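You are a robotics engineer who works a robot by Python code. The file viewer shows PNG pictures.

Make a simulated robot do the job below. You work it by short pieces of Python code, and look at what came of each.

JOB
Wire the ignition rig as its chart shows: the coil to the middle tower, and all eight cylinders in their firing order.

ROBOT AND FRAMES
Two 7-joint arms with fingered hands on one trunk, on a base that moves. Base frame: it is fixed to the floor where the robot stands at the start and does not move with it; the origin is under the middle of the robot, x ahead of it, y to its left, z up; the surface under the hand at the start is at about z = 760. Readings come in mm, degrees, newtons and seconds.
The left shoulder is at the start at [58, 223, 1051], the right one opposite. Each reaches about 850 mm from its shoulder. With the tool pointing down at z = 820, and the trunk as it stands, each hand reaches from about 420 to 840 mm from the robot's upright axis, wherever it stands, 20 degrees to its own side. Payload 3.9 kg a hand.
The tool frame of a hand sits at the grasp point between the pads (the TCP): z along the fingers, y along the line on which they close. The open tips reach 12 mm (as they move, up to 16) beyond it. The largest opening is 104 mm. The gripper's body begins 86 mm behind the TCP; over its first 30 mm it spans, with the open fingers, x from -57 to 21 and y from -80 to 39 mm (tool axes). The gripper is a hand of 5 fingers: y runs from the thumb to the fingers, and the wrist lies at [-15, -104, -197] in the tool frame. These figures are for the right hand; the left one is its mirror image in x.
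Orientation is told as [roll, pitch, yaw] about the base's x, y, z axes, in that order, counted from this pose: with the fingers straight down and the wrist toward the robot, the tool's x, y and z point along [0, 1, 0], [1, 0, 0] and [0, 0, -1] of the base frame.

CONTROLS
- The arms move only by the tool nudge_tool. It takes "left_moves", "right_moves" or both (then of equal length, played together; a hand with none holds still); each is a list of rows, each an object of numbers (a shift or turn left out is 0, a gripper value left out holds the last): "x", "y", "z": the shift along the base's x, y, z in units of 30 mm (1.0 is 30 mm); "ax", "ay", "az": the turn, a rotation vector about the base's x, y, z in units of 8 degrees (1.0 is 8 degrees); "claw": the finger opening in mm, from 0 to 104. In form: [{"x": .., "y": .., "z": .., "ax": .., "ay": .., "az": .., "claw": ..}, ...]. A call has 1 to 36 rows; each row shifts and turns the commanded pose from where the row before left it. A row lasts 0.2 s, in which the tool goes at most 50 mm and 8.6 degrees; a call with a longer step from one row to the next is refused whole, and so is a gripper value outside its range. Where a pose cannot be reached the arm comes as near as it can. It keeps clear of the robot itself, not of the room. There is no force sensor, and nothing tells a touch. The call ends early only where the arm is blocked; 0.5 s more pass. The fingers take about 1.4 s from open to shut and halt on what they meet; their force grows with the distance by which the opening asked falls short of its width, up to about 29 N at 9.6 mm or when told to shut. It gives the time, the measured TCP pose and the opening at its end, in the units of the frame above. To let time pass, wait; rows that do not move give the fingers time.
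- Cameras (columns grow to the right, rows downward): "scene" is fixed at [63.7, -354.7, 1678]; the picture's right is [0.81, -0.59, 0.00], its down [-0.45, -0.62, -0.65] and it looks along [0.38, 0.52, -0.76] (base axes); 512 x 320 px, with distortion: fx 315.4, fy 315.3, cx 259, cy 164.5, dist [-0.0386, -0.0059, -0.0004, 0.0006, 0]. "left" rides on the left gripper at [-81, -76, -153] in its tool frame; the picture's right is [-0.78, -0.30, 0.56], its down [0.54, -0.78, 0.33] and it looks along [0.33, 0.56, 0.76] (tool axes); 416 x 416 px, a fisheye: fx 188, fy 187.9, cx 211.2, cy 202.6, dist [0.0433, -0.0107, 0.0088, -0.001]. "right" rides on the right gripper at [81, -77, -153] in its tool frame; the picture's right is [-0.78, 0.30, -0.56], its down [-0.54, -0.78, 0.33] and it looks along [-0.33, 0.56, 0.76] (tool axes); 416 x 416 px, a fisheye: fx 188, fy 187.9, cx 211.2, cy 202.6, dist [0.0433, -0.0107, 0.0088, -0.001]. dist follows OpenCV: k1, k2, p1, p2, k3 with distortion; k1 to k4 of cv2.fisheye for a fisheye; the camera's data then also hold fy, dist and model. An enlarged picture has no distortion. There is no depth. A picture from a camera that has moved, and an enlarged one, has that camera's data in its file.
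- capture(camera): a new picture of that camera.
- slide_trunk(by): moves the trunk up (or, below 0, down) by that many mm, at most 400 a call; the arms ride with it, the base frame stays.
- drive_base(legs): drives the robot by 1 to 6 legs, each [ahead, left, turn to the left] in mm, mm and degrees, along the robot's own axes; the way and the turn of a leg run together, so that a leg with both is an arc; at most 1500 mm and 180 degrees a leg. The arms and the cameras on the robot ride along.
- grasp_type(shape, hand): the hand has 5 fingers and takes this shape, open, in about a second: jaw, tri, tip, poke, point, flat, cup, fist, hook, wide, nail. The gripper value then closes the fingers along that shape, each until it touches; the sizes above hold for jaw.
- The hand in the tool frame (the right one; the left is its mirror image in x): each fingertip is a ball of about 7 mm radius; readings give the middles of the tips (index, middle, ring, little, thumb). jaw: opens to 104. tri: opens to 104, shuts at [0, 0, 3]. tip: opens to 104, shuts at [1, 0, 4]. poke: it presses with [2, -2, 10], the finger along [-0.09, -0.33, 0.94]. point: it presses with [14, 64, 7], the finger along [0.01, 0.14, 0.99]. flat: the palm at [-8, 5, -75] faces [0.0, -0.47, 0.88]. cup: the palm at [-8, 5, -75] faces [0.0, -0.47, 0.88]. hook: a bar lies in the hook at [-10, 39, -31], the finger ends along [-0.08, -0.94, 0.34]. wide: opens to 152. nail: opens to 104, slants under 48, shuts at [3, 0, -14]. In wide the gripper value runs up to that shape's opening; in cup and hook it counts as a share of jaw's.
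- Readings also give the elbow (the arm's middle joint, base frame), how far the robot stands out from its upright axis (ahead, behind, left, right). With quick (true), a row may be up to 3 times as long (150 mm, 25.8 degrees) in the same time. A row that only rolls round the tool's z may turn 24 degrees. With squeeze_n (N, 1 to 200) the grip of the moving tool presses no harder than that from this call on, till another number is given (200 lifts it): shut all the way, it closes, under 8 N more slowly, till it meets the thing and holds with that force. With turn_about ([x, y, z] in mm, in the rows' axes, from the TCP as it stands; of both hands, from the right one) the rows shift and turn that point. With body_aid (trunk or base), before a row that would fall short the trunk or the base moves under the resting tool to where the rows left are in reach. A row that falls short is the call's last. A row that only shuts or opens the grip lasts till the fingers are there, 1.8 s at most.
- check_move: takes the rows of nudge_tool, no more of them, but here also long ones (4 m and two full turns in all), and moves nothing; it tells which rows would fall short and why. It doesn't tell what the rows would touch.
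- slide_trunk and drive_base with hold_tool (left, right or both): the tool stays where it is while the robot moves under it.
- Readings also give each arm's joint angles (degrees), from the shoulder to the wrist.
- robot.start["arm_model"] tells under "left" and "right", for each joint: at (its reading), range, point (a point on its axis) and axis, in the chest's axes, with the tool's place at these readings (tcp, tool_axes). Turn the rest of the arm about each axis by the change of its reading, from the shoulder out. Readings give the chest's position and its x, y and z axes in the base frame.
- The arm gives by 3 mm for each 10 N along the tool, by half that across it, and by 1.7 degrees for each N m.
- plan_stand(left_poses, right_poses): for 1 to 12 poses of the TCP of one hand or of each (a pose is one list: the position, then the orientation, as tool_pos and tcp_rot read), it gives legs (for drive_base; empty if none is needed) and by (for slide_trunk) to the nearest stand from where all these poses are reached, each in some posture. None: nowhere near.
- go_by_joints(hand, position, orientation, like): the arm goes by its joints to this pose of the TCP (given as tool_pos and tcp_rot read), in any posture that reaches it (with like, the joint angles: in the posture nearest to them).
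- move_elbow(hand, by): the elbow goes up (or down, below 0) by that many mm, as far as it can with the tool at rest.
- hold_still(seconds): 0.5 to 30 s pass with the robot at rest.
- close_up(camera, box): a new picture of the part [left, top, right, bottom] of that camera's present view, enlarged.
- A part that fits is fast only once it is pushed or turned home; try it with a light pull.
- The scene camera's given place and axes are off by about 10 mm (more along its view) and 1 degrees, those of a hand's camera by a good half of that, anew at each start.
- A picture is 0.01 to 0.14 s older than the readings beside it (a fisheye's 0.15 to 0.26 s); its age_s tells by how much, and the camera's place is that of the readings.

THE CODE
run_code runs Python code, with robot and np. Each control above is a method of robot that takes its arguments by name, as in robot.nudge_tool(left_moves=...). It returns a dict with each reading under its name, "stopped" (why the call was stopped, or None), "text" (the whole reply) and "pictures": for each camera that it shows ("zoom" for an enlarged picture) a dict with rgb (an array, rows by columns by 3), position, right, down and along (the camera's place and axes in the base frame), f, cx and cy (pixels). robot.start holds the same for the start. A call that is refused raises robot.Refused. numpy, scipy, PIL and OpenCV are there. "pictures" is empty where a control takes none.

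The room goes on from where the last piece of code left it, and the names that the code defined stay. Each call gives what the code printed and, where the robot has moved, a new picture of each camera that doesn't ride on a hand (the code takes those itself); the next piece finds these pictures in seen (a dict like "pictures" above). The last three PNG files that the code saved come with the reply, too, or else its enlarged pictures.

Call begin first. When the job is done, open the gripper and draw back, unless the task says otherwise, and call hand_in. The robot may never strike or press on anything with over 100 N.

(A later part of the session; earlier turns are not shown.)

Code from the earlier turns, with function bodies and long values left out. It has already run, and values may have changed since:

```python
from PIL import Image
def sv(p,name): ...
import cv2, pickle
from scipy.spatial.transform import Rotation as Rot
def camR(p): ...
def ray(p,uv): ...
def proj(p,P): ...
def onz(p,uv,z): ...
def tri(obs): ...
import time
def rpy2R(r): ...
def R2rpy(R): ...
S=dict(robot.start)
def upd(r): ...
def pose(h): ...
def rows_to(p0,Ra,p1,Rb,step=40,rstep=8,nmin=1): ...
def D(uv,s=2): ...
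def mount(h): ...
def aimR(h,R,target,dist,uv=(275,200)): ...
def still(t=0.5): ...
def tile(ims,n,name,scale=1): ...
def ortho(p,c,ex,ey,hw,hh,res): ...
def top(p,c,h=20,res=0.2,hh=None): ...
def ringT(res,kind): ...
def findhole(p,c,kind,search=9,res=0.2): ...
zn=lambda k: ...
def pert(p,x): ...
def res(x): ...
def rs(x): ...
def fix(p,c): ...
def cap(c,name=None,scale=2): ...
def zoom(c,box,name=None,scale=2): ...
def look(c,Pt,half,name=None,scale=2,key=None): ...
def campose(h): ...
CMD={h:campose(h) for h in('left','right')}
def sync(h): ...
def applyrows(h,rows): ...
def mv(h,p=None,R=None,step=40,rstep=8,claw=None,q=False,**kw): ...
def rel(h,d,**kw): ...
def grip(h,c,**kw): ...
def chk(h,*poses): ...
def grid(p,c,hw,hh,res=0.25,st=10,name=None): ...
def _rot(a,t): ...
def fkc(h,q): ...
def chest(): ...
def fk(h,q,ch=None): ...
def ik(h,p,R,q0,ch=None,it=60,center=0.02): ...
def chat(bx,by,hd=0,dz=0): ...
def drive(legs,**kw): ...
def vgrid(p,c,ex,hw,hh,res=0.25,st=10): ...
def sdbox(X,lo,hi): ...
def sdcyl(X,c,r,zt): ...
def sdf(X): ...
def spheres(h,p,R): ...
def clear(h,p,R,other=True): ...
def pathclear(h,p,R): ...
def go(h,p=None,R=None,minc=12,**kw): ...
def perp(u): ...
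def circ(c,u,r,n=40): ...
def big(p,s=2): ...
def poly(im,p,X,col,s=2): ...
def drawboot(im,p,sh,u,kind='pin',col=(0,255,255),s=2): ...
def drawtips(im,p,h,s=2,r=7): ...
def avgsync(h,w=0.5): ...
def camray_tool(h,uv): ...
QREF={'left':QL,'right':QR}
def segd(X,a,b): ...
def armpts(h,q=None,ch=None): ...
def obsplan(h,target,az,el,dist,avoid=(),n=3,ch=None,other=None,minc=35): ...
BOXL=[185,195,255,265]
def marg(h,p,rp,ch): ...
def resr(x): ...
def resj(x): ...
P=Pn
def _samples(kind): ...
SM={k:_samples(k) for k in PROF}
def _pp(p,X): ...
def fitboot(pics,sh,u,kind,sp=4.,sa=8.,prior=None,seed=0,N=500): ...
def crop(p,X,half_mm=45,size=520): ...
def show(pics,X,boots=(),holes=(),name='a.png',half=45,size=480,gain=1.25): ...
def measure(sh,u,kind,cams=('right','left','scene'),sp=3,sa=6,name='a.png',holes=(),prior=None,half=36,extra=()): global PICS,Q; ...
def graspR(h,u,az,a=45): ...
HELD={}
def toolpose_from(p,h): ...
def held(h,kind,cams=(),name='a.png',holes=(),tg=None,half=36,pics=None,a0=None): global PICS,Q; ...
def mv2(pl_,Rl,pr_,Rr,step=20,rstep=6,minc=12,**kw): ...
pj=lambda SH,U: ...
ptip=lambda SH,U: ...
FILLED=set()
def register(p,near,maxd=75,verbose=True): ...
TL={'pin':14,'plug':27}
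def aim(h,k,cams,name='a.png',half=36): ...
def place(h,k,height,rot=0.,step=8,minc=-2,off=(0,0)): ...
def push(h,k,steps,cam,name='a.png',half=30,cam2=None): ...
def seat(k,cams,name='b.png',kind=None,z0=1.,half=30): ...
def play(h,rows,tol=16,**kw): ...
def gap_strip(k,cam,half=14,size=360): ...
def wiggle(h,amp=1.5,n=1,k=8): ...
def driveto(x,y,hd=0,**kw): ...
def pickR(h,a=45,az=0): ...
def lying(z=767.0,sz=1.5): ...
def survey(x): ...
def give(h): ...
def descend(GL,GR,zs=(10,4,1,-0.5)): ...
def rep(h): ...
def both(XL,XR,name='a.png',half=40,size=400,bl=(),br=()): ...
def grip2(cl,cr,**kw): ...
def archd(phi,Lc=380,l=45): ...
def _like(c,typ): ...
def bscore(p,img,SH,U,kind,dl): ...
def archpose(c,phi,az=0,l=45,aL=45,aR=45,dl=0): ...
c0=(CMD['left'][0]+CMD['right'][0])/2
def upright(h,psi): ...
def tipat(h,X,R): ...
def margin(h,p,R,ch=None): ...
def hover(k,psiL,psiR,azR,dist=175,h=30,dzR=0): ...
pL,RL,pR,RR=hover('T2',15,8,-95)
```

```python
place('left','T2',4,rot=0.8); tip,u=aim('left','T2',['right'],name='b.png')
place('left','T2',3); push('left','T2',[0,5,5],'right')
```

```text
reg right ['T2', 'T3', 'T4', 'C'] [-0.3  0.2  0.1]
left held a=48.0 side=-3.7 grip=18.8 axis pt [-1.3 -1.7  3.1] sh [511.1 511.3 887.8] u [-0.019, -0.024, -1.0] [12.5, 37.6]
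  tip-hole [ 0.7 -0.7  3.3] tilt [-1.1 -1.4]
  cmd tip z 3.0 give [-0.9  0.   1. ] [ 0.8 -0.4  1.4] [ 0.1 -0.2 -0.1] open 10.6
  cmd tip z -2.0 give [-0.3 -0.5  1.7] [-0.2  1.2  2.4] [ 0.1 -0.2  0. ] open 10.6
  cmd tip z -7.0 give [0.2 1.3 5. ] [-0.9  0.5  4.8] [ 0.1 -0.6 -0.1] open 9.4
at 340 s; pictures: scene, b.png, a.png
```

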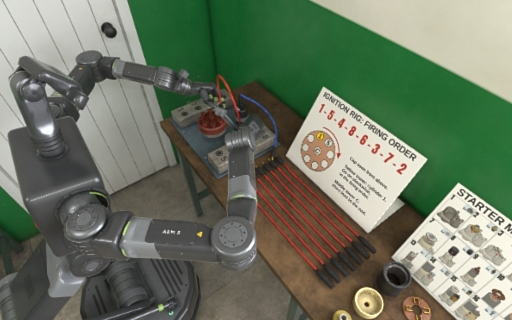

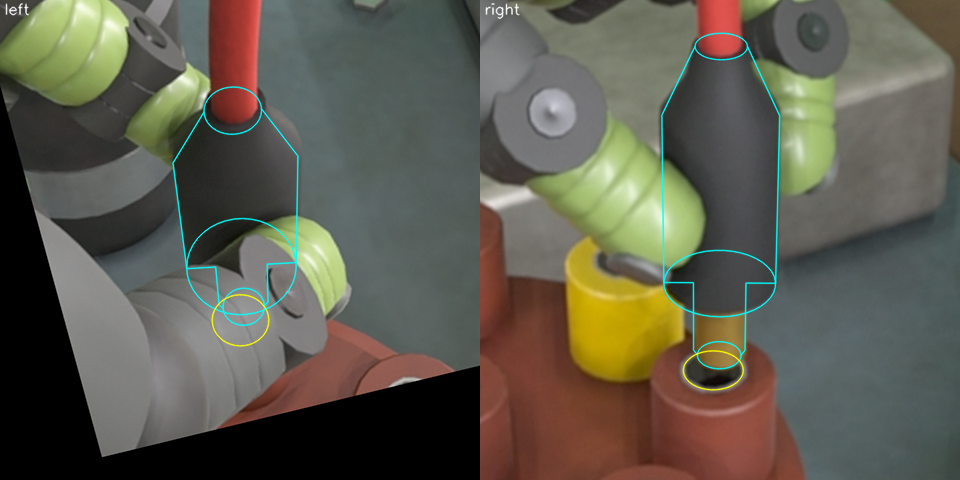

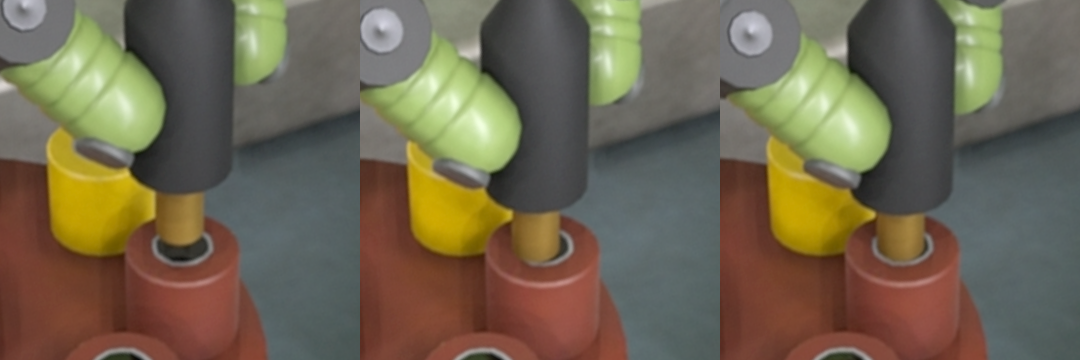

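```python
def ontop(h,k,cam,name='b.png',zt=-0.3):
    kind=HELD[h]['kind']; L=TL[kind]; u=CMD[h][1]@HELD[h]['ut']
    z=register(look(cam,P[k]+[0,0,15],27 if cam=='scene' else 35),P[k],verbose=False); own=zoom(h,BOXL if h=='left' else [167,195,237,265])
    pr_=lambda SH,U:0.5*(((SH+L*U)[:,2]-P[k][2]-zt)/0.2)**2+0.5*((U-u)**2).sum(1)/0.05**2
    sh,u,sc=fitboot([z],P[k]-L*u,u,kind,2.1,3,pr_,N=300); off=(sh+L*u-P[k]); print('on top: offset',off,'tilt',np.degrees(np.arcsin(u[:2])),sc)
    show([z,own],sh,[(sh,u,kind)],[(P[k],4.7 if kind=='pin' else 7.4)],name=name,half=30,size=400); return off
rel('left',[0,0,4],q=True); still(0.5); off=ontop('left','T2','right')
rel('left',[0,0,5],q=True); rel('left',[-off[0],-off[1],0],q=True); push('left','T2',[0,5,4],'right')
```

```text
on top: offset [-0.2  0.1 -0.3] tilt [ 2.5 -0.7] [38.6]
  cmd tip z 2.0 give [-1.9 -1.1  3.3] [-0.9  1.3  2. ] [ 0.1 -0.2 -0. ] open 10.2
  cmd tip z -3.0 give [-1.5  0.4 -1. ] [-0.9 -0.7  0.3] [ 0.1 -0.2 -0.1] open 9.8
  cmd tip z -7.0 give [-0.5 -0.5  3.1] [-0.2  0.4  2.2] [ 0.  -0.4  0. ] open 8.8
at 347 s; pictures: scene, b.png, a.png
```

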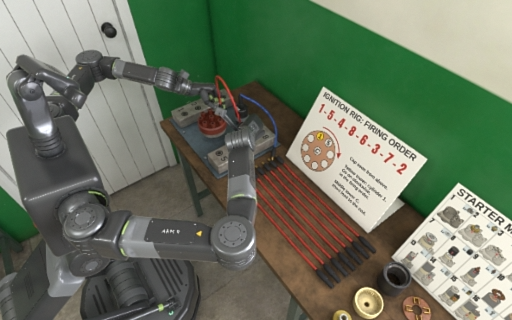

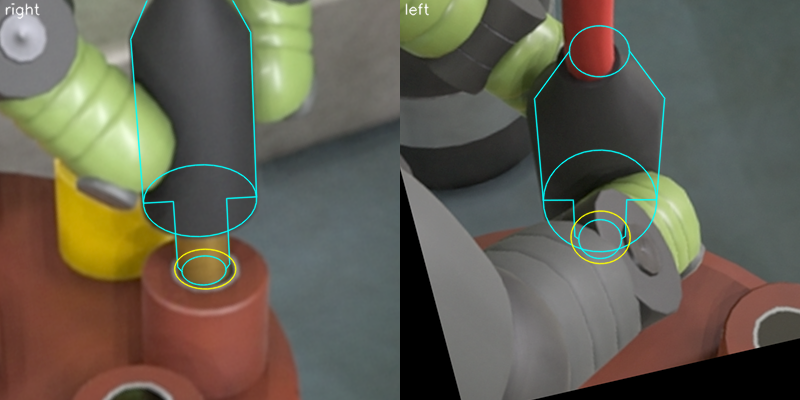

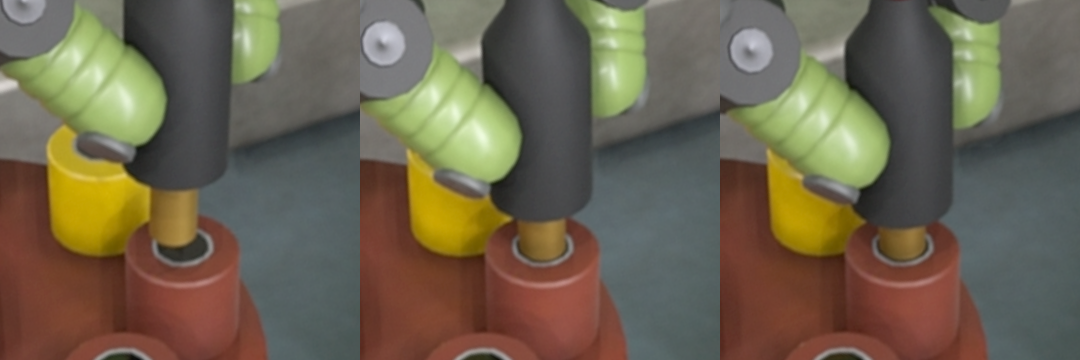

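```python
def gapfit(k,z,g0):
    kind='plug' if k[0]=='W' else 'pin'
    def pr_(SH,U):
        t=(P[k][2]-2-SH[:,2])/U[:,2]; X=SH+U*t[:,None]; return 0.5*((X[:,:2]-P[k][:2])**2).sum(1)/0.4**2+0.5*(U[:,:2]**2).sum(1)/0.05**2+0.5*(np.minimum(SH[:,2]-P[k][2]+0.5,0)/0.3)**2
    gs=np.arange(0,TL[kind]+2,0.5); rng=np.random.default_rng(0); G=np.repeat(gs,30); U=np.c_[rng.normal(0,0.04,(len(G),2)),-np.ones(len(G))]; U/=np.linalg.norm(U,axis=1)[:,None]; SH=P[k]-U*G[:,None]
    s=bscore(z,cv2.GaussianBlur(z['rgb'].astype(np.float32),(0,0),1.2),SH,U,kind,0.7); i=s.argmax()
    sh,u,sc=fitboot([z],SH[i],U[i],kind,0.7,2,pr_,N=180); return sh,u,sc[0]
def press(h,k,cam,steps,amp=1.5,name='a.png',dmax=13,half=26,stop=0.4):
    ims=[]
    for d in steps:
        mv(h,CMD[h][0]+[0,0,-d],step=3,q=True,tol=24)
        if d>0 and amp: wiggle(h,amp)
        still(0.5); z=register(look(cam,P[k]+[0,0,18],27 if cam=='scene' else 35),P[k],verbose=False); sh,u,sc=gapfit(k,z,0); g=give(h); H=HELD[h]
        print('  cmd tip %.1f'%((CMD[h][0]+CMD[h][1]@(H['st']+TL[H['kind']]*H['ut']))[2]-P[k][2]),'give',g,'gap %.1f'%(sh[2]-P[k][2]),'tilt',np.degrees(np.arcsin(u[:2])),sc,'open',S[h+'_opening'])
        ims.append(np.clip(255*(crop(z,P[k]+[0,0,14],half,300)['rgb']/255.)**0.7,0,255).astype(np.uint8))
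        if g[2]>dmax or (d>0 and sh[2]-P[k][2]<stop): break
    tile(ims,min(len(ims),6),name)
rel('left',[1,0,0],q=True); press('left','T2','right',[4,5,5,4,3,3])
```

```text
cmd tip -11.0 give [-0.2 -0.2  3.6] gap 9.0 tilt [-0.4  0.2] 29.5 open 8.6
  cmd tip -16.0 give [-0.8 -0.6  5.3] gap 5.1 tilt [-0.1 -0.3] 27.6 open 8.6
  cmd tip -21.0 give [-0.5 -1.3  8.5] gap 2.6 tilt [-0.2  0.5] 27.5 open 9.3
  cmd tip -25.0 give [-1.2 -0.6  9.6] gap -0.0 tilt [0.4 0.8] 28.7 open 9.4
at 361 s; pictures: scene, a.png
```

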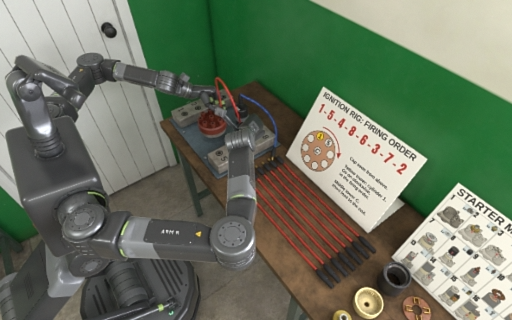

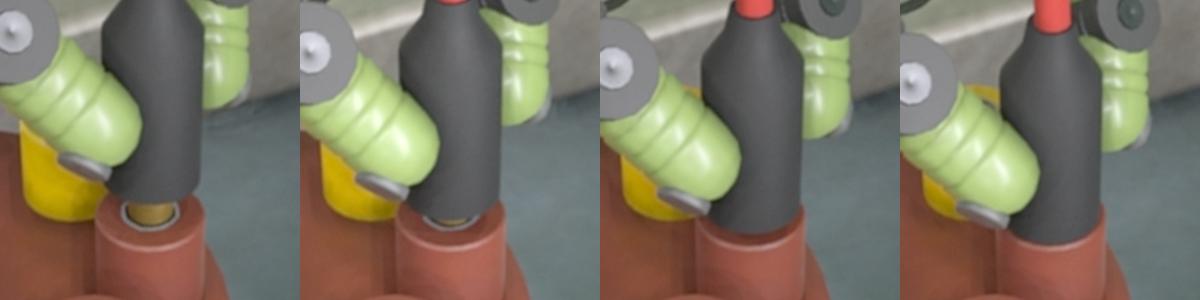

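```python
def pulltest(h,k,cam,name='a.png'):
    g=give(h); press(h,k,cam,[-(g[2]+0.5),-3.5,2.5],amp=0,name=name,stop=-9)
def letgo(h,op=26,back=45):
    grip(h,op); go(h,CMD[h][0]-CMD[h][1][:,2]*back,step=12,minc=-3,q=True); avgsync(h,0.6)
pulltest('left','T2','right'); FILLED.add('T2')
letgo('left'); go('left',[440,600,990],rpy2R([-40,0,10])); still(1)
zoom('scene',[170,70,300,180],'b.png',1.5); cap('left','c.png',1.5);
```

```text
cmd tip -14.9 give [-1.2 -0.9  0.5] gap -0.1 tilt [0.4 0.4] 28.3 open 9.3
  cmd tip -11.4 give [-0.9 -1.1 -2.7] gap -0.1 tilt [0.9 0.5] 28.0 open 9.3
  cmd tip -13.9 give [-1.2 -1.1 -0.2] gap -0.1 tilt [1.1 0.5] 27.4 open 9.3
left open 25.3 [[0.3, 20.0, 3.7], [8.7, -4.2, -49.0], [0.2, -21.0, 3.3]]
at 369 s; pictures: scene, a.png, b.png, c.png
```

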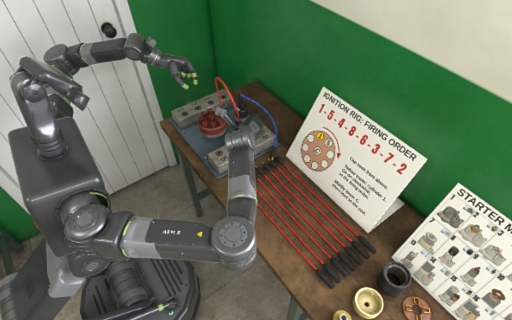

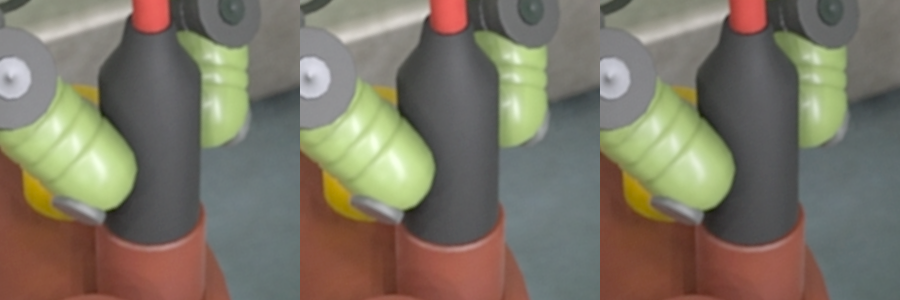

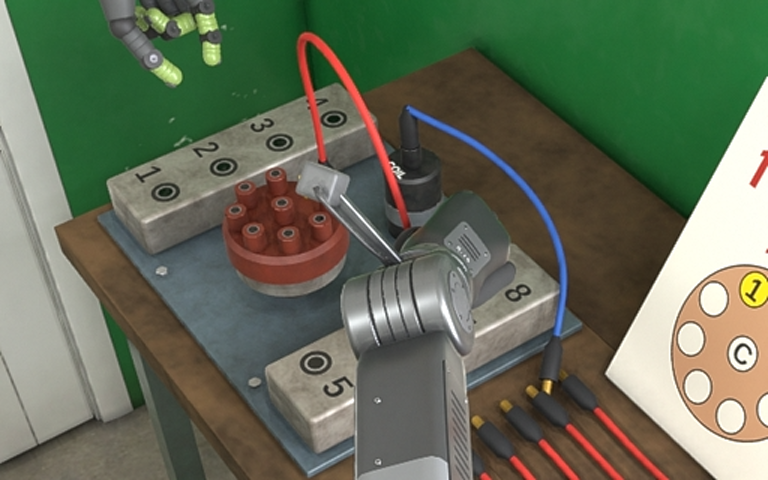

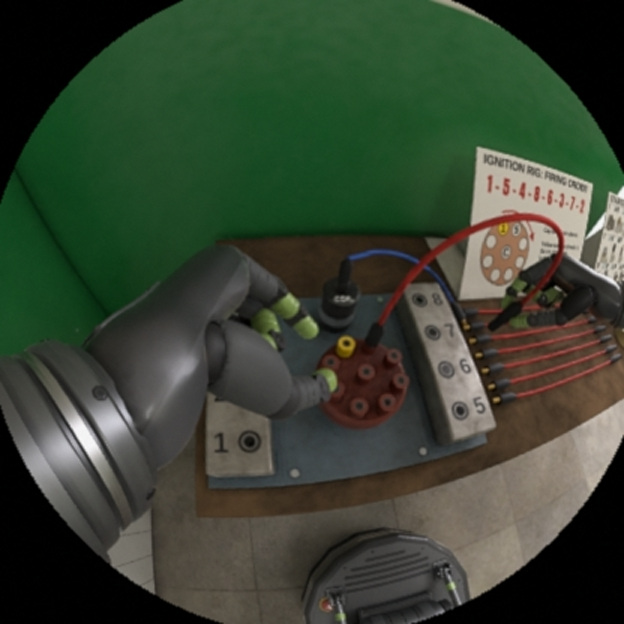

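```python
RR=upright('right',15); pR=tipat('right',P['W5']+[0,0,25],RR)
go('right',pR+[0,-10,25],RR,step=15,rstep=4); go('right',pR,step=10)
def archpts(a,b,n=9,hgt=145):
    t=np.linspace(0,np.pi,n); a=np.array(a,float);b=np.array(b,float)
    return [(a+(b-a)*(1-np.cos(x))/2+[0,0,hgt*np.sin(x)],12) for x in t]
av=archpts(P['T2']+[0,0,42],P['W5']+[0,0,90])+[(P['T2']+[0,0,25],20)]
t0=time.time(); o=obsplan('left',P['W5']+[0,0,15],145,20,290,avoid=av); o2=obsplan('left',P['W5']+[0,0,15],125,25,300,avoid=av); print(time.time()-t0)
```

```text
obs 145 20 [229.7 368.8 868. ] [-103.8   16.4   -7.9] margin 9 clear 76 (172, 110)
  obs 145 20 [225.  386.5 829.6] [-86.5   8.2 -11.1] margin 11 clear 59 (172, 110)
  obs 145 20 [368.5 476.  921.6] [  4.  -59.8 -49.8] margin 11 clear 62 (282, 260)
  obs 125 25 [318.  431.8 933.8] [  41.7  -24.7 -131.5] margin 29 clear 75 (262, 300)
  obs 125 25 [401.  485.8 941.2] [-52.7 -58.8 -18.5] margin 33 clear 50 (262, 300)
  obs 125 25 [389.1 473.3 943. ] [ 23.9 -48.4 -92.5] margin 31 clear 54 (282, 260)
3.8612618446350098
at 372 s; pictures: scene
```

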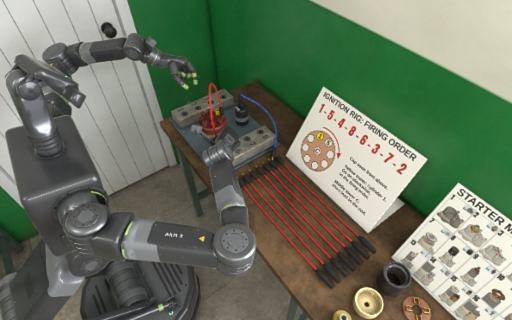

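```python
go('left',[340,560,930],rpy2R([-55,0,0]),q=True); go('left',[315,515,850],rpy2R([-70,0,0]),claw=14); still(0.5); avgsync('right')
tip,u=aim('right','W5',['left'],half=50,name='b.png')
place('right','W5',4,rot=0.8); tip,u=aim('right','W5',['left'],half=42)
```

```text
reg left ['W5'] [-1.3 -0.5 -0.6]
right held a=47.2 side=-1.5 grip=17.0 axis pt [-1.5  0.6  0.6] sh [419.6 387.4 864.7] u [0.141, 0.006, -0.99] [23.1, 42.6]
  tip-hole [ 8.3 -0.  22.6] tilt [8.1 0.3]
  reg left ['W6'] [-1.2 -0.7 -0.9]
right held a=47.0 side=-1.5 grip=16.3 axis pt [-1.6  0.2  0.5] sh [415.1 387.8 849.1] u [0.034, 0.006, -0.999] [25.3, 35.1]
  tip-hole [0.8 0.3 6.8] tilt [1.9 0.3]
at 377 s; pictures: scene, b.png, a.png
```

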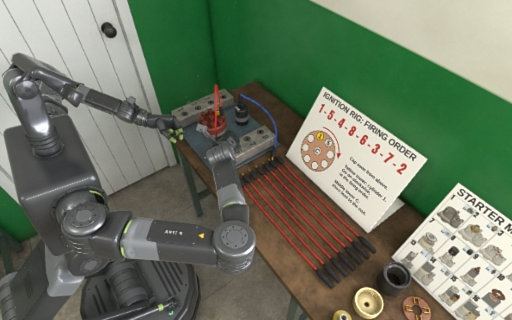

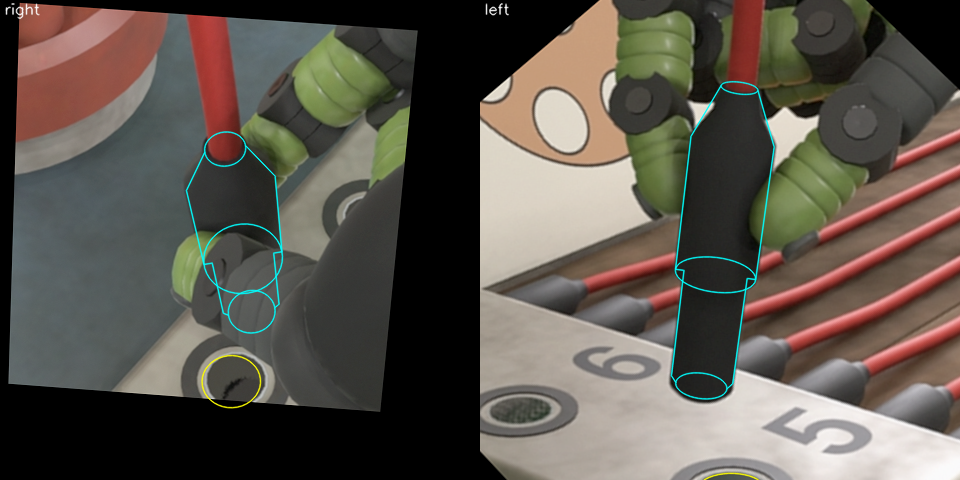

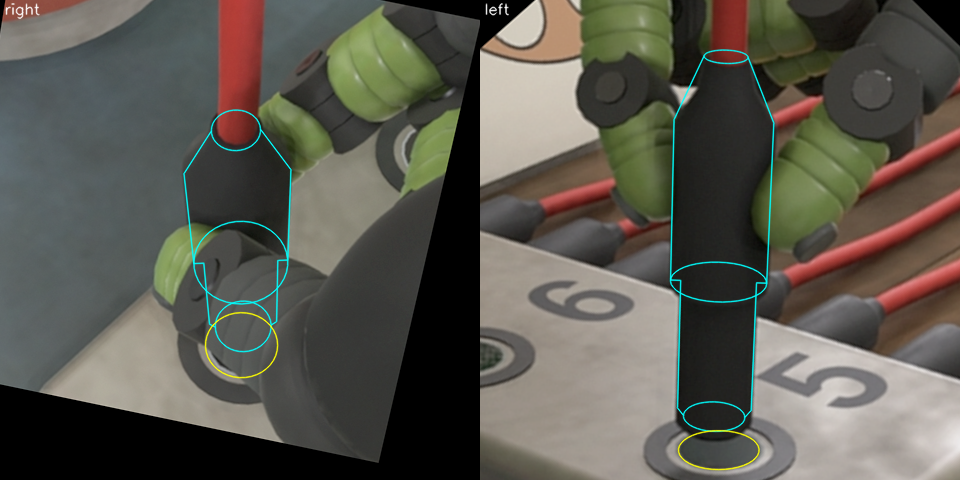

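```python
place('right','W5',4,rot=0.7); press('right','W5','left',[0,6,6,5,5],amp=0,dmax=4,half=34,stop=-9)
```

```text
cmd tip 4.0 give [ 1.4 -0.3  1.7] gap 28.8 tilt [-0.1  1.4] 39.2 open 13.0
  cmd tip -2.0 give [ 1.4 -0.7  3. ] gap 25.9 tilt [ 1.5 -0.8] 41.5 open 13.0
  cmd tip -8.0 give [1.3 0.8 1.3] gap 17.8 tilt [ 1.5 -1.5] 38.2 open 13.1
  cmd tip -13.0 give [ 1.8 -0.1  3.7] gap 14.9 tilt [ 1.4 -0.8] 34.7 open 13.0
  cmd tip -18.0 give [1.6 0.  4.8] gap 10.3 tilt [0.3 0.8] 30.9 open 13.1
at 384 s; pictures: scene, a.png
```

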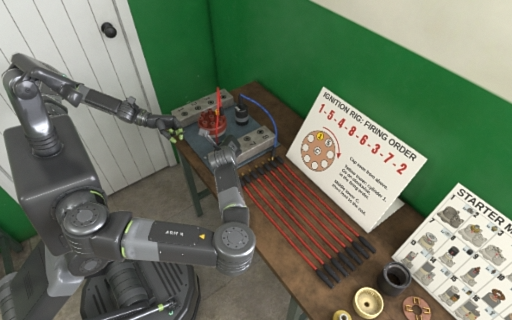

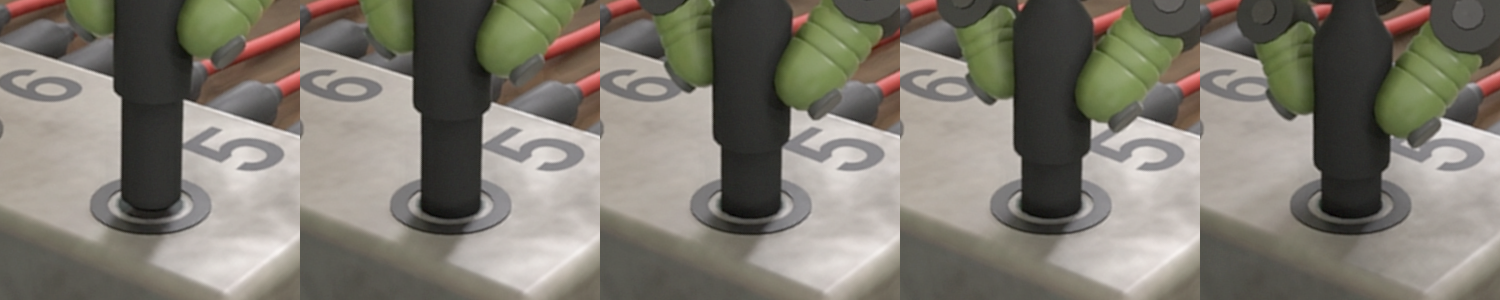

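```python
n=np.array([0.79,-0.61,0]); Lp=np.array([504,504,975.])
Rn=rpy2R([-55,0,45])
go('left',[340,560,950],rpy2R([-55,0,10]),claw=0,q=True); go('left',Lp-n*45,Rn,step=25); still(0.5)
Q=show([look('left',Lp,45),look('scene',Lp,40),look('right',Lp,60)],Lp,[],[(Lp,3)],half=80)
```

```text
at 387 s; pictures: scene, a.png
```

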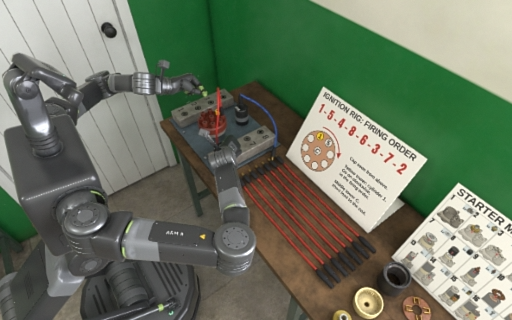

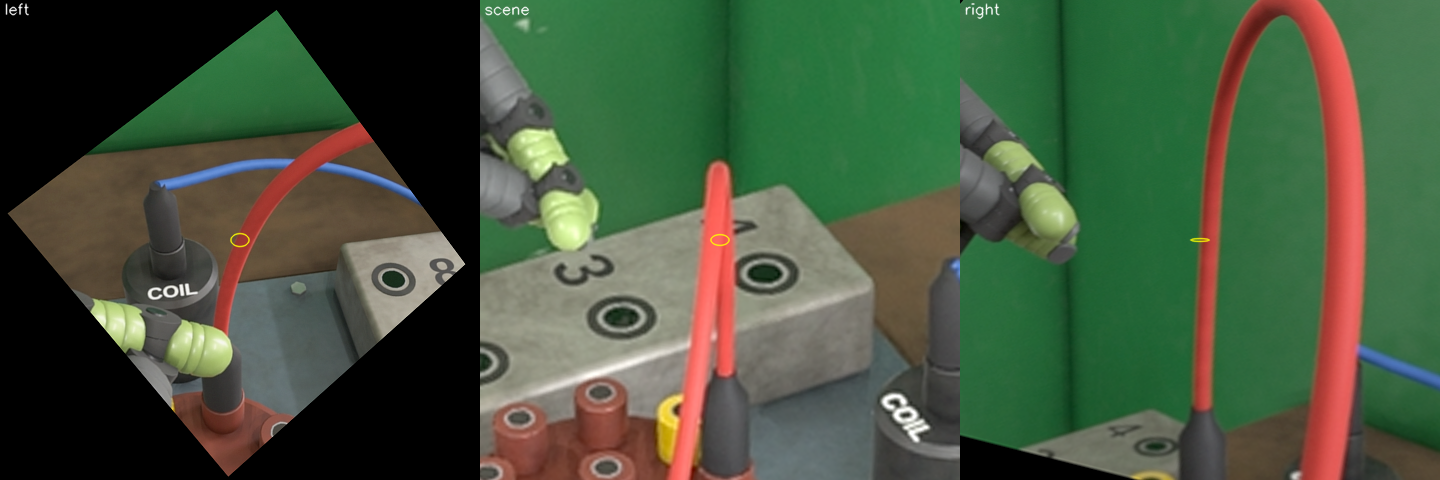

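```python
grip('left',5); go('left',Lp+n*12,step=10); still(0.5)
zoom('scene',[180,70,280,170],'b.png',1.2)
press('right','W5','left',[5,5,4,3,3,3],amp=1.5,half=34)
zoom('scene',[180,70,280,170],'c.png',1.2);
```

```text
left open 4.2 [[-2.3, -2.0, 0.9], [8.7, -3.6, -46.7], [6.8, -3.0, -0.6]]
  cmd tip -23.0 give [ 2.1 -1.3  6.9] gap 23.8 tilt [ 2.1 -4.5] 25.1 open 13.5
  cmd tip -28.0 give [ 2.9 -1.1  6.8] gap 14.1 tilt [ 1.7 -2.8] 25.0 open 13.3
  cmd tip -32.0 give [ 2.1 -1.8  6.4] gap 3.2 tilt [ 1.9 -0.1] 25.3 open 13.2
  cmd tip -35.0 give [ 2.1 -1.6  9. ] gap 16.6 tilt [ 1.8 -5.3] 25.8 open 13.7
  cmd tip -38.0 give [ 2.3 -1.1 10.7] gap 12.9 tilt [ 1.1 -4.3] 28.0 open 13.9
  cmd tip -41.0 give [ 3.1 -1.2 12.8] gap 14.8 tilt [ 1.  -5.4] 28.4 open 14.0
at 410 s; pictures: scene, b.png, a.png, c.png
```

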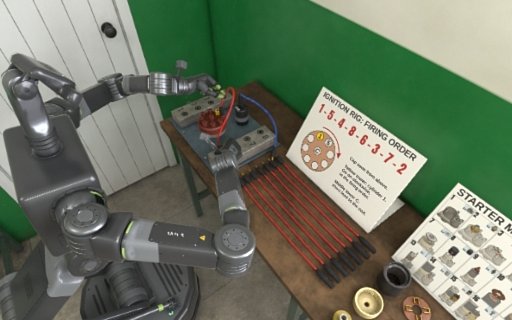

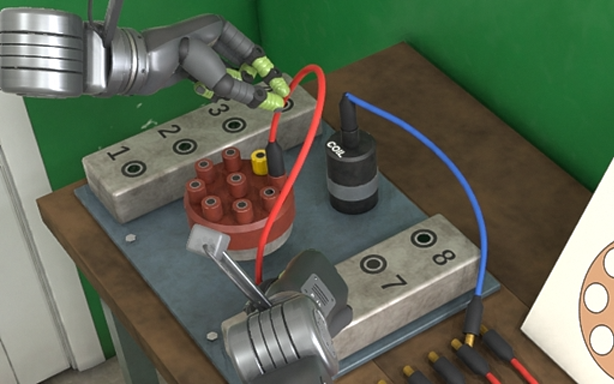

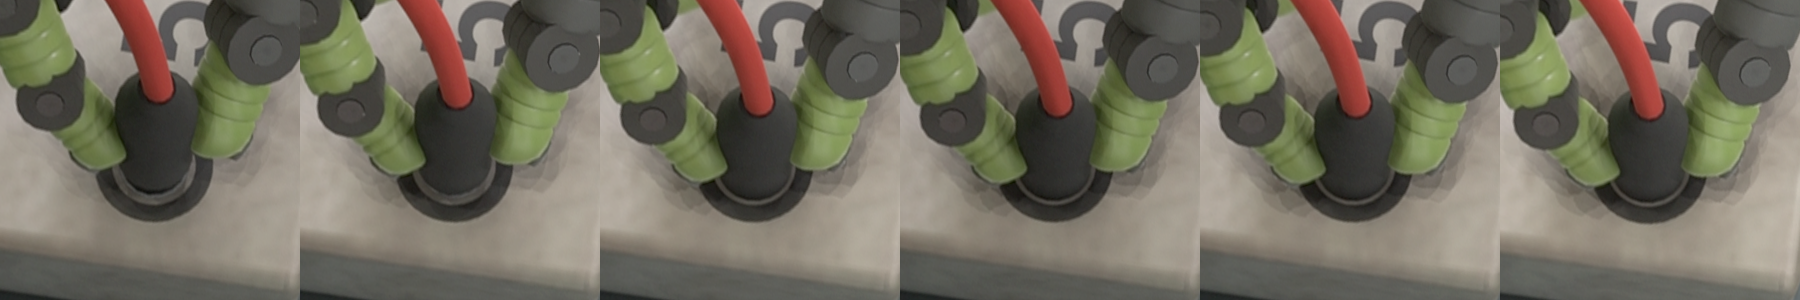

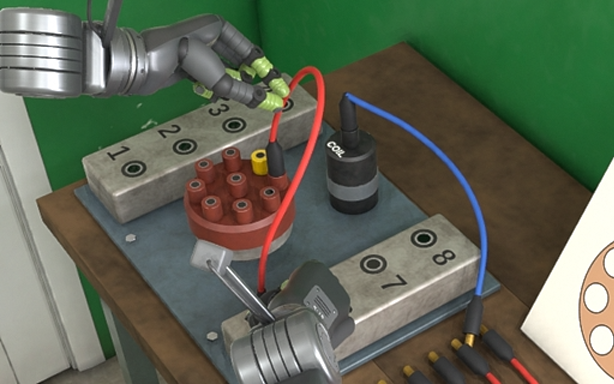

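```python
def strip(k,cam,half=26): return np.clip(255*(crop(look(cam,P[k]+[0,0,18],27 if cam=='scene' else 35),P[k]+[0,0,14],half,300)['rgb']/255.)**0.7,0,255).astype(np.uint8)
ims=[]
for d in (11,3.5,-2.5):
    mv('right',CMD['right'][0]+[0,0,d],step=3,q=True,tol=24); still(0.5); print(give('right')); ims.append(strip('W5','left',34))
FILLED.add('W5'); letgo('right',28); still(2); ims.append(strip('W5','left',34)); tile(ims,4,'a.png')
zoom('scene',[180,70,280,170],'b.png',1.2)
go('left',Lp-n*50,step=10); go('right',[400,250,930],rpy2R([45,0,10]),q=True); still(3); zoom('scene',[180,70,280,170],'c.png',1.2);
```

```text
[ 1.5 -1.5  3.6]
[ 1.6 -0.3  1.1]
[ 1.8 -0.3  3. ]
right open 26.4 [[0.2, 20.9, 3.6], [-8.6, -2.9, -47.4], [-0.2, -22.0, 3.6]]
at 425 s; pictures: scene, a.png, b.png, c.png
```

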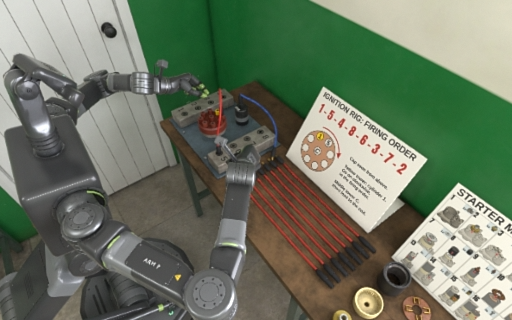

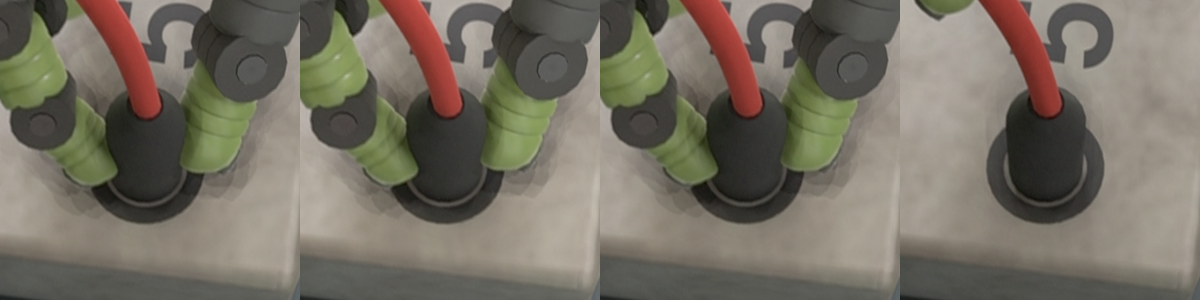

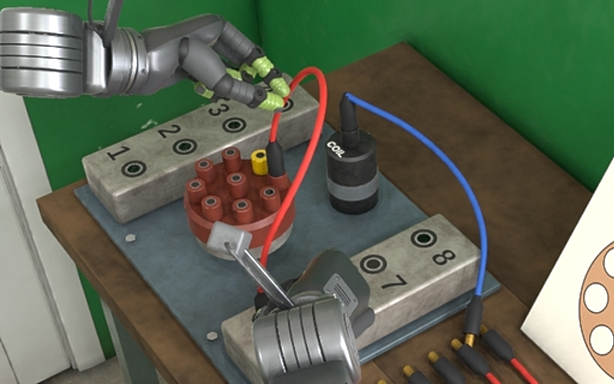

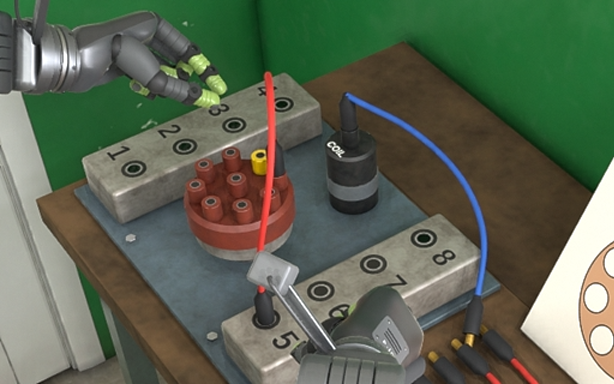

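```python
def toleads(x):
    bx,by,_=S['robot x, y, heading']
    mv2([bx+500,by+270,1000],rpy2R([-10,0,10]),[bx+500,by-250,1000],rpy2R([10,0,-10]),step=40,rstep=8)
def pregrasp(x,aR,tgR,yl=273.6,yr=-190.):
    zl,zr=survey(x)
    BL=fitboot([zl],[x,yl,768],[0,1,0],'pin',3,2,lying(768,0.3)); BR=fitboot([zr],[x,yr,768],[0,-1,0],'plug',3,2,lying(768,0.3))
    for B in(BL,BR): print(B[0],np.round(B[1],3).tolist(),B[2])
    a=show([zl],BL[0]-8*BL[1],[(BL[0],BL[1],'pin')],name='a.png',size=360,half=50); b=show([zr],BR[0]-8*BR[1],[(BR[0],BR[1],'plug')],name='b.png',size=360,half=50)
    Image.fromarray(np.hstack([np.array(Image.open(f)) for f in('a.png','b.png')])).save('a.png'); import os; os.remove('b.png')
    GL=BL[0]-19*BL[1]; GR=BR[0]-tgR*BR[1]; GL[2]=768.3; GR[2]=767.8
    assert BL[2][0]>22 and BR[2][0]>22
    GL=GL-[4,0,0]; GR=GR-[3.5 if tgR>0 else 4.5,0,0]
    mv2(GL+[0,5,85],pickR('left',30),GR+[0,-3,85],pickR('right',min(aR,30)),step=30,rstep=8,)
    play('left',[dict(claw=24)]); play('right',[dict(claw=24)])
    mv2(GL+[0,0,30],pickR('left'),GR+[0,0,30],pickR('right',aR),step=20,rstep=8); still(0.5); avgsync('left',0.6);avgsync('right',0.6)
    HELD['left']=dict(tg=19);HELD['right']=dict(tg=tgR)
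    return GL,GR
def pinchdown(GL,GR):
    descend(GL,GR,(12,6))
    GL=GL-[5,0,0];GR=GR-[5,0,0]; descend(GL,GR,(5,))
    GL=GL-[5,0,0];GR=GR-[5,0,0]; descend(GL,GR,(2.5,-1.5))
    both(GL,GR,name='c.png',size=360); return GL,GR
go('left',[370,600,1000],rpy2R([-35,0,20]),claw=24)
toleads(420); driveto(-80,30)
GL,GR=pregrasp(419.5,25,-13); GL,GR=pinchdown(GL,GR)
```

```text
base [-79.9, 25.4, -0.4] [ 420.5  297.9 1000.9] [ 418.9 -224.2  999.3]
[423.1 274.  768. ] [0.071, 0.997, 0.02] [38.8]
[ 422.4 -190.1  768.1] [0.029, -0.999, 0.016] [37.2]
12 [0.6 0.4 0.7] [-1.   2.5  1.5] [-0.8, 17.7, 3.8] [0.0, 19.6, 3.7]
6 [ 0.8 -0.2  1.5] [-0.9  1.1  1.8] [0.1, 18.5, 3.9] [0.0, 19.6, 3.7]
5 [ 1.1 -1.3  1.9] [-1.   0.6  1.6] [0.0, 22.5, 5.5] [0.7, 20.3, 3.8]
2.5 [0.3 0.  0.8] [-0.8  1.1  1.1] [-1.0, 15.9, 3.5] [-0.8, 18.9, 2.3]
-1.5 [ 0.4 -0.2  0.7] [-0.5  1.   1.8] [-0.6, 19.2, 4.3] [0.0, 19.3, 4.3]
at 445 s; pictures: scene, a.png, c.png
```

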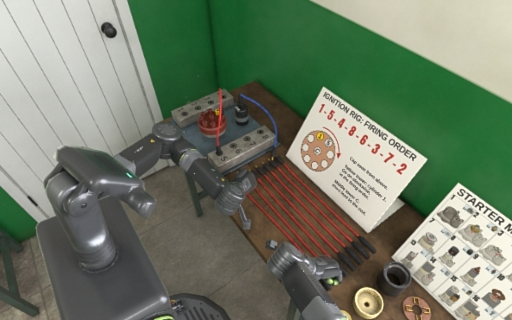

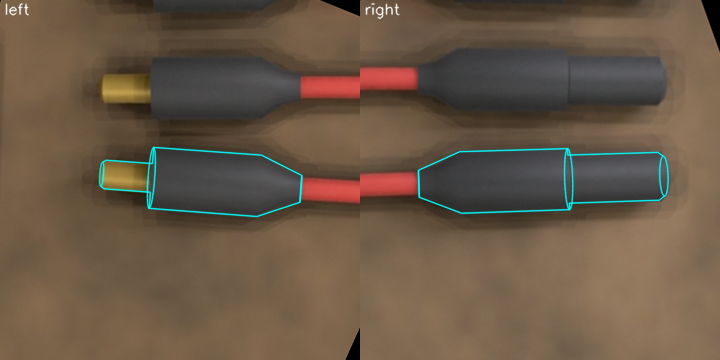

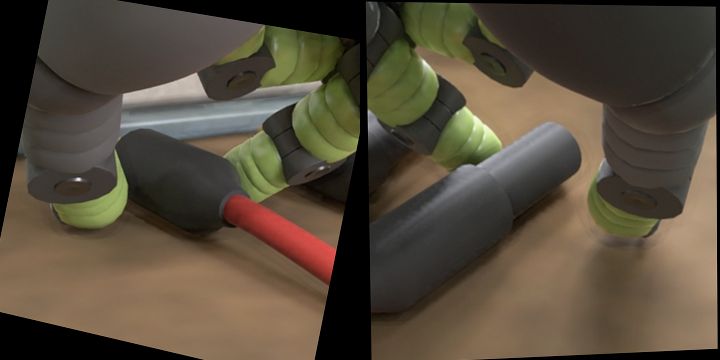

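```python
def liftarch(aR,l,dl):
    grip2(0,0)
    mv2(CMD['left'][0]+[0,-1.5,20],None,CMD['right'][0]+[0,1.5,20],None,step=6,minc=-5)
    c0=(CMD['left'][0]+CMD['right'][0])/2
    for phi,z in[(15,830),(30,860),(50,900),(70,945),(88,990)]:
        mv2(*archpose([c0[0]+(420-c0[0])*phi/88,c0[1],z],phi,l=l,aR=aR,dl=dl),step=15,rstep=5)
    still(0.5)
    held('left','pin',['right'],a0=45,name='a.png',half=42); held('right','plug',['left'],a0=aR,name='b.png',half=48); print(S['left_opening'],S['right_opening'])
    Image.fromarray(np.hstack([np.array(Image.open(f).resize((760,380))) for f in('a.png','b.png')])).save('a.png'); import os; os.remove('b.png')
descend(GL,GR-[0,0,1],(-1.7,))
liftarch(25,77,32)
```

```text
-1.7 [ 0.3 -0.1  0.8] [1.1 1.2 3.1] [-0.1, 18.0, 2.8] [-0.4, 15.4, 4.1]
open 16.2 14.2
Traceback (most recent call last):
  File "code77", line 12, in <module>
    liftarch(25,77,32)
    ~~~~~~~~^^^^^^^^^^
  File "code77", line 7, in liftarch
    mv2(*archpose([c0[0]+(420-c0[0])*phi/88,c0[1],z],phi,l=l,aR=aR,dl=dl),step=15,rstep=5)
    ~~~^^^^^^^^^^^^^^^^^^^^^^^^^^^^^^^^^^^^^^^^^^^^^^^^^^^^^^^^^^^^^^^^^^^^^^^^^^^^^^^^^^^
  File "code41", line 35, in mv2
    if c[0]<minc or d<10: raise Exception('clearance %s hands %.0f'%(c,d))
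                          ^^^^^^^^^^^^^^^^^^^^^^^^^^^^^^^^^^^^^^^^^^^^^^^^
Exception: clearance (11, 'littleK', 'parts') hands 118
at 449 s; pictures: scene
```

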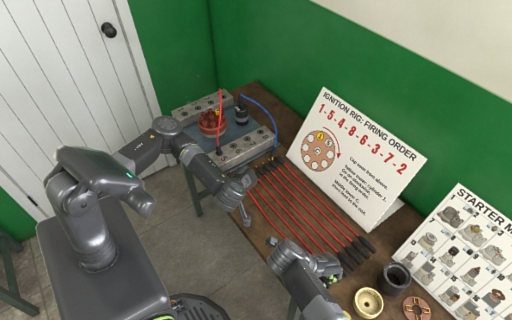

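```python
still(0.5); print(S['left_opening'],S['right_opening'],CMD['left'][0],CMD['right'][0],S['left_fingertips'],S['right_fingertips'])
both(CMD['left'][0],CMD['right'][0],size=420)
```

```text
18.7 16.9 [407.8 251.1 789.1] [ 408.3 -200.1  788.3] [[0.7, 13.9, 2.7], [8.0, -1.7, -58.2], [24.9, -4.0, -66.2], [37.2, -4.8, -70.7], [-1.4, -11.7, 1.5]] [[1.5, 11.9, 1.5], [-8.6, -2.4, -59.5], [-24.2, -3.9, -65.9], [-36.7, -5.2, -70.8], [1.2, -11.9, 1.9]]
at 450 s; pictures: scene, a.png
```

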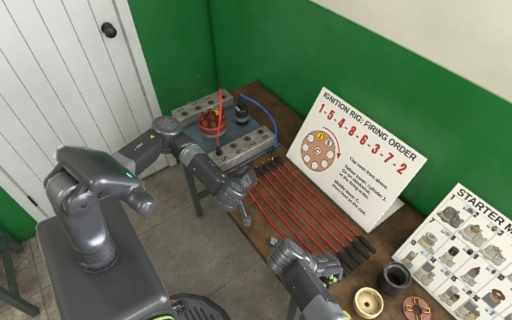

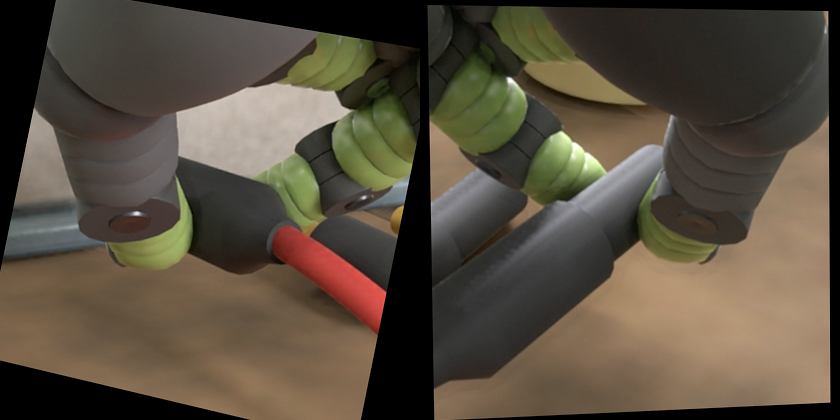

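```python
def arch(aR,l,dl):
    c0=(CMD['left'][0]+CMD['right'][0])/2
    for phi,z in[(15,830),(30,865),(50,910),(70,955),(88,1000)]:
        mv2(*archpose([c0[0]+(420-c0[0])*phi/88,c0[1]+phi*0.3,z],phi,l=l,aR=aR,dl=dl),step=15,rstep=5,minc=3)
    still(0.5)
    held('left','pin',['right'],a0=45,name='a.png',half=42); held('right','plug',['left'],a0=aR,name='b.png',half=48); print(S['left_opening'],S['right_opening'])
    Image.fromarray(np.hstack([np.array(Image.open(f).resize((760,380))) for f in('a.png','b.png')])).save('a.png'); import os; os.remove('b.png')
def liftarch(aR,l,dl):
    grip2(0,0); mv2(CMD['left'][0]+[0,-1.5,20],None,CMD['right'][0]+[0,1.5,20],None,step=6,minc=-5); arch(aR,l,dl)
arch(25,77,32)
```

```text
left held a=46.4 side=-3.1 grip=21.6 axis pt [-0.8  0.4  2.8] sh [418.9 144.  978.2] u [-0.057, 0.016, -0.998] [17.9, 34.9]
right held a=25.9 side=-1.6 grip=-15.0 axis pt [-0.4  0.7  1.2] sh [421.2 -40.4 982.8] u [-0.027, -0.018, -0.999] [33.7, 48.7]
17.9 15.6
at 458 s; pictures: scene, a.png
```

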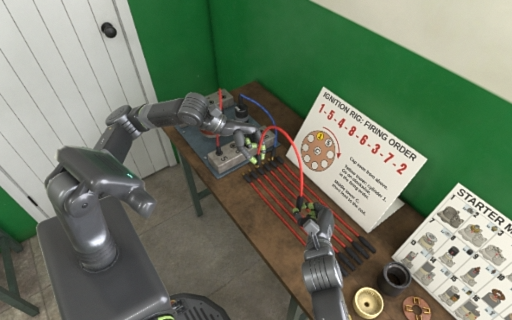

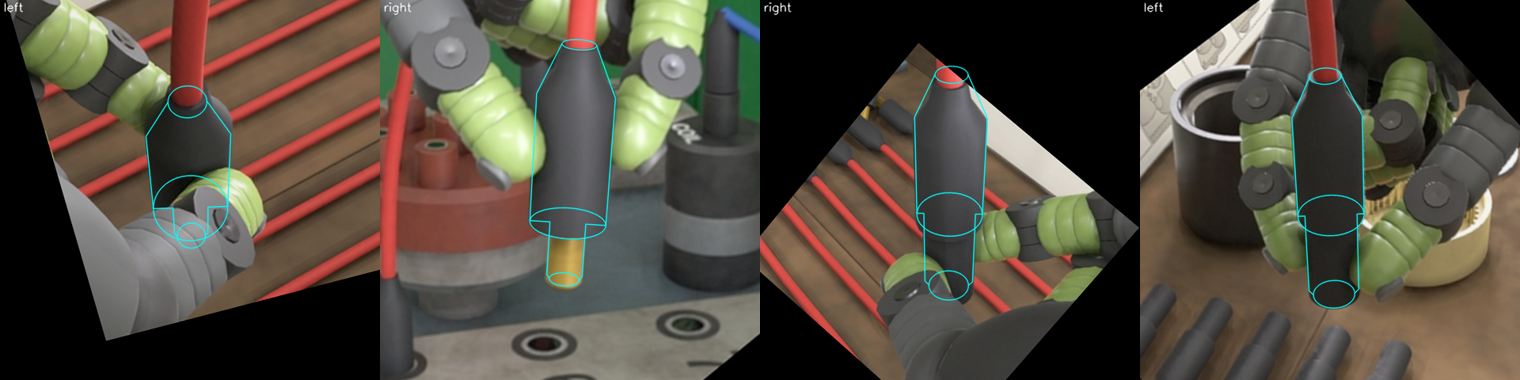

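```python
for bx,by in[(-100,230),(-100,280),(-100,330),(-60,280)]:
    ch=chat(bx,by); print(bx,by,[margin('left',tipat('left',P['T3'],upright('left',p)),upright('left',p),ch) for p in(50,60,70)],margin('left',[455,510,1110],upright('left',60),ch),[margin('right',[490,315,z],upright('right',10),ch) for z in(880,1080)])
```

```text
-100 230 [23, 23, 15] 21 [50, 46]
-100 280 [22, 20, 9] 19 [46, 52]
-100 330 [23, 14, 4] 18 [35, 52]
-60 280 [14, 15, 5] 17 [44, 43]
at 458 s; pictures: none, as the robot has not moved
```

```python
mv2(CMD['left'][0]+[0,0,105],None,CMD['right'][0]+[0,0,105],None,step=20)
driveto(-100,250)
RL=upright('left',60); RR=upright('right',5); n=np.array([-0.79,0.61,0])
pL=tipat('left',P['T3']+[0,0,18],RL); pR=np.array([490,318,900.])
mv2(pL+n*45+[0,0,190],RL,pR+[-25,20,190],RR,step=15,rstep=4)
mv2(pL+n*45+[0,0,10],RL,pR+[-20,12,10],RR,step=15); still(0.5); zoom('scene',[170,50,290,180],'b.png',1.3)
mv2(pL,RL,pR,RR,step=8); still(0.5); avgsync('left'); avgsync('right')
tip,u=aim('left','T3',['right','scene'],half=48)
```

```text
base [-101.1, 253.0, -0.1] [ 398.8  371.6 1107.9] [ 401.1  186.4 1075.3]
  reg right ['T3', 'T4', 'T5', 'C'] [-0.   0.4  0.6]
  reg scene ['T4', 'T5', 'C'] [-0.   0.1  0. ]
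left held a=47.7 side=-1.1 grip=17.8 axis pt [-0.5 -0.4  2.5] sh [488.1 489.2 904.6] u [0.042, 0.02, -0.999] [16.3, 35.7, 11.7]
  tip-hole [ 1.3  0.6 20.1] tilt [2.4 1.1]
at 473 s; pictures: scene, b.png, a.png
```

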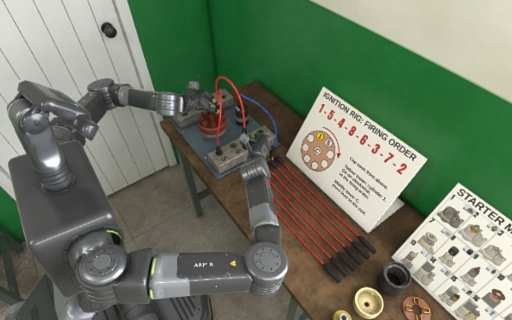

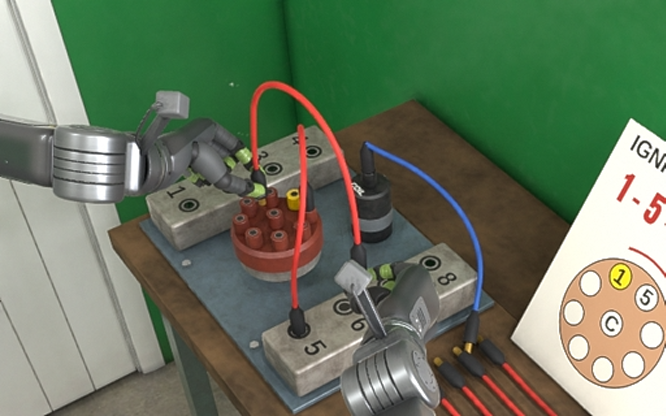

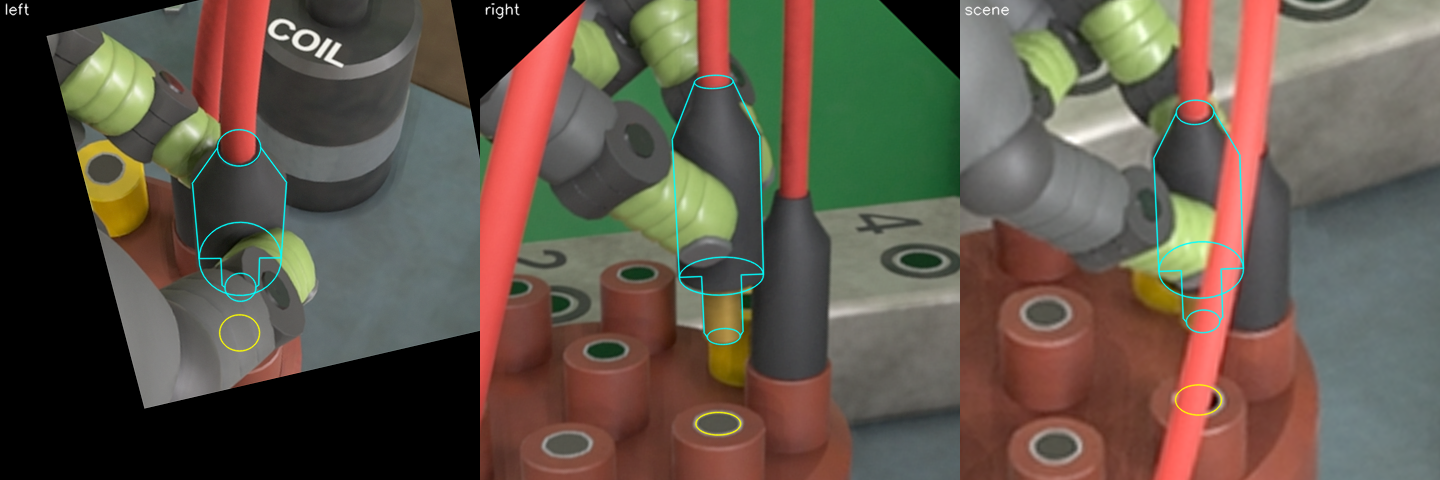

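```python
place('left','T3',4,rot=0.7); tip,u=aim('left','T3',['right'],name='b.png')
place('left','T3',3); press('left','T3','right',[0,5,3],amp=0,dmax=4,stop=-9)
```

```text
reg right ['T3', 'T4', 'T5', 'C'] [-0.1  0.5  0.9]
left held a=48.2 side=-2.5 grip=19.8 axis pt [-0.6 -0.   2.6] sh [487.9 490.8 889.2] u [0.008, -0.018, -1.0] [17.0, 32.2]
  tip-hole [0.6 1.6 4.7] tilt [ 0.4 -1.1]
  cmd tip 3.0 give [1.  0.8 2.1] gap 17.4 tilt [ 1.  -0.3] 34.5 open 18.1
  cmd tip -2.0 give [0.2 1.  1.9] gap 13.7 tilt [2.3 1.8] 34.4 open 17.9
  cmd tip -5.0 give [1.3 1.8 4.7] gap 13.9 tilt [1.6 2.5] 33.0 open 16.2
at 479 s; pictures: scene, b.png, a.png
```

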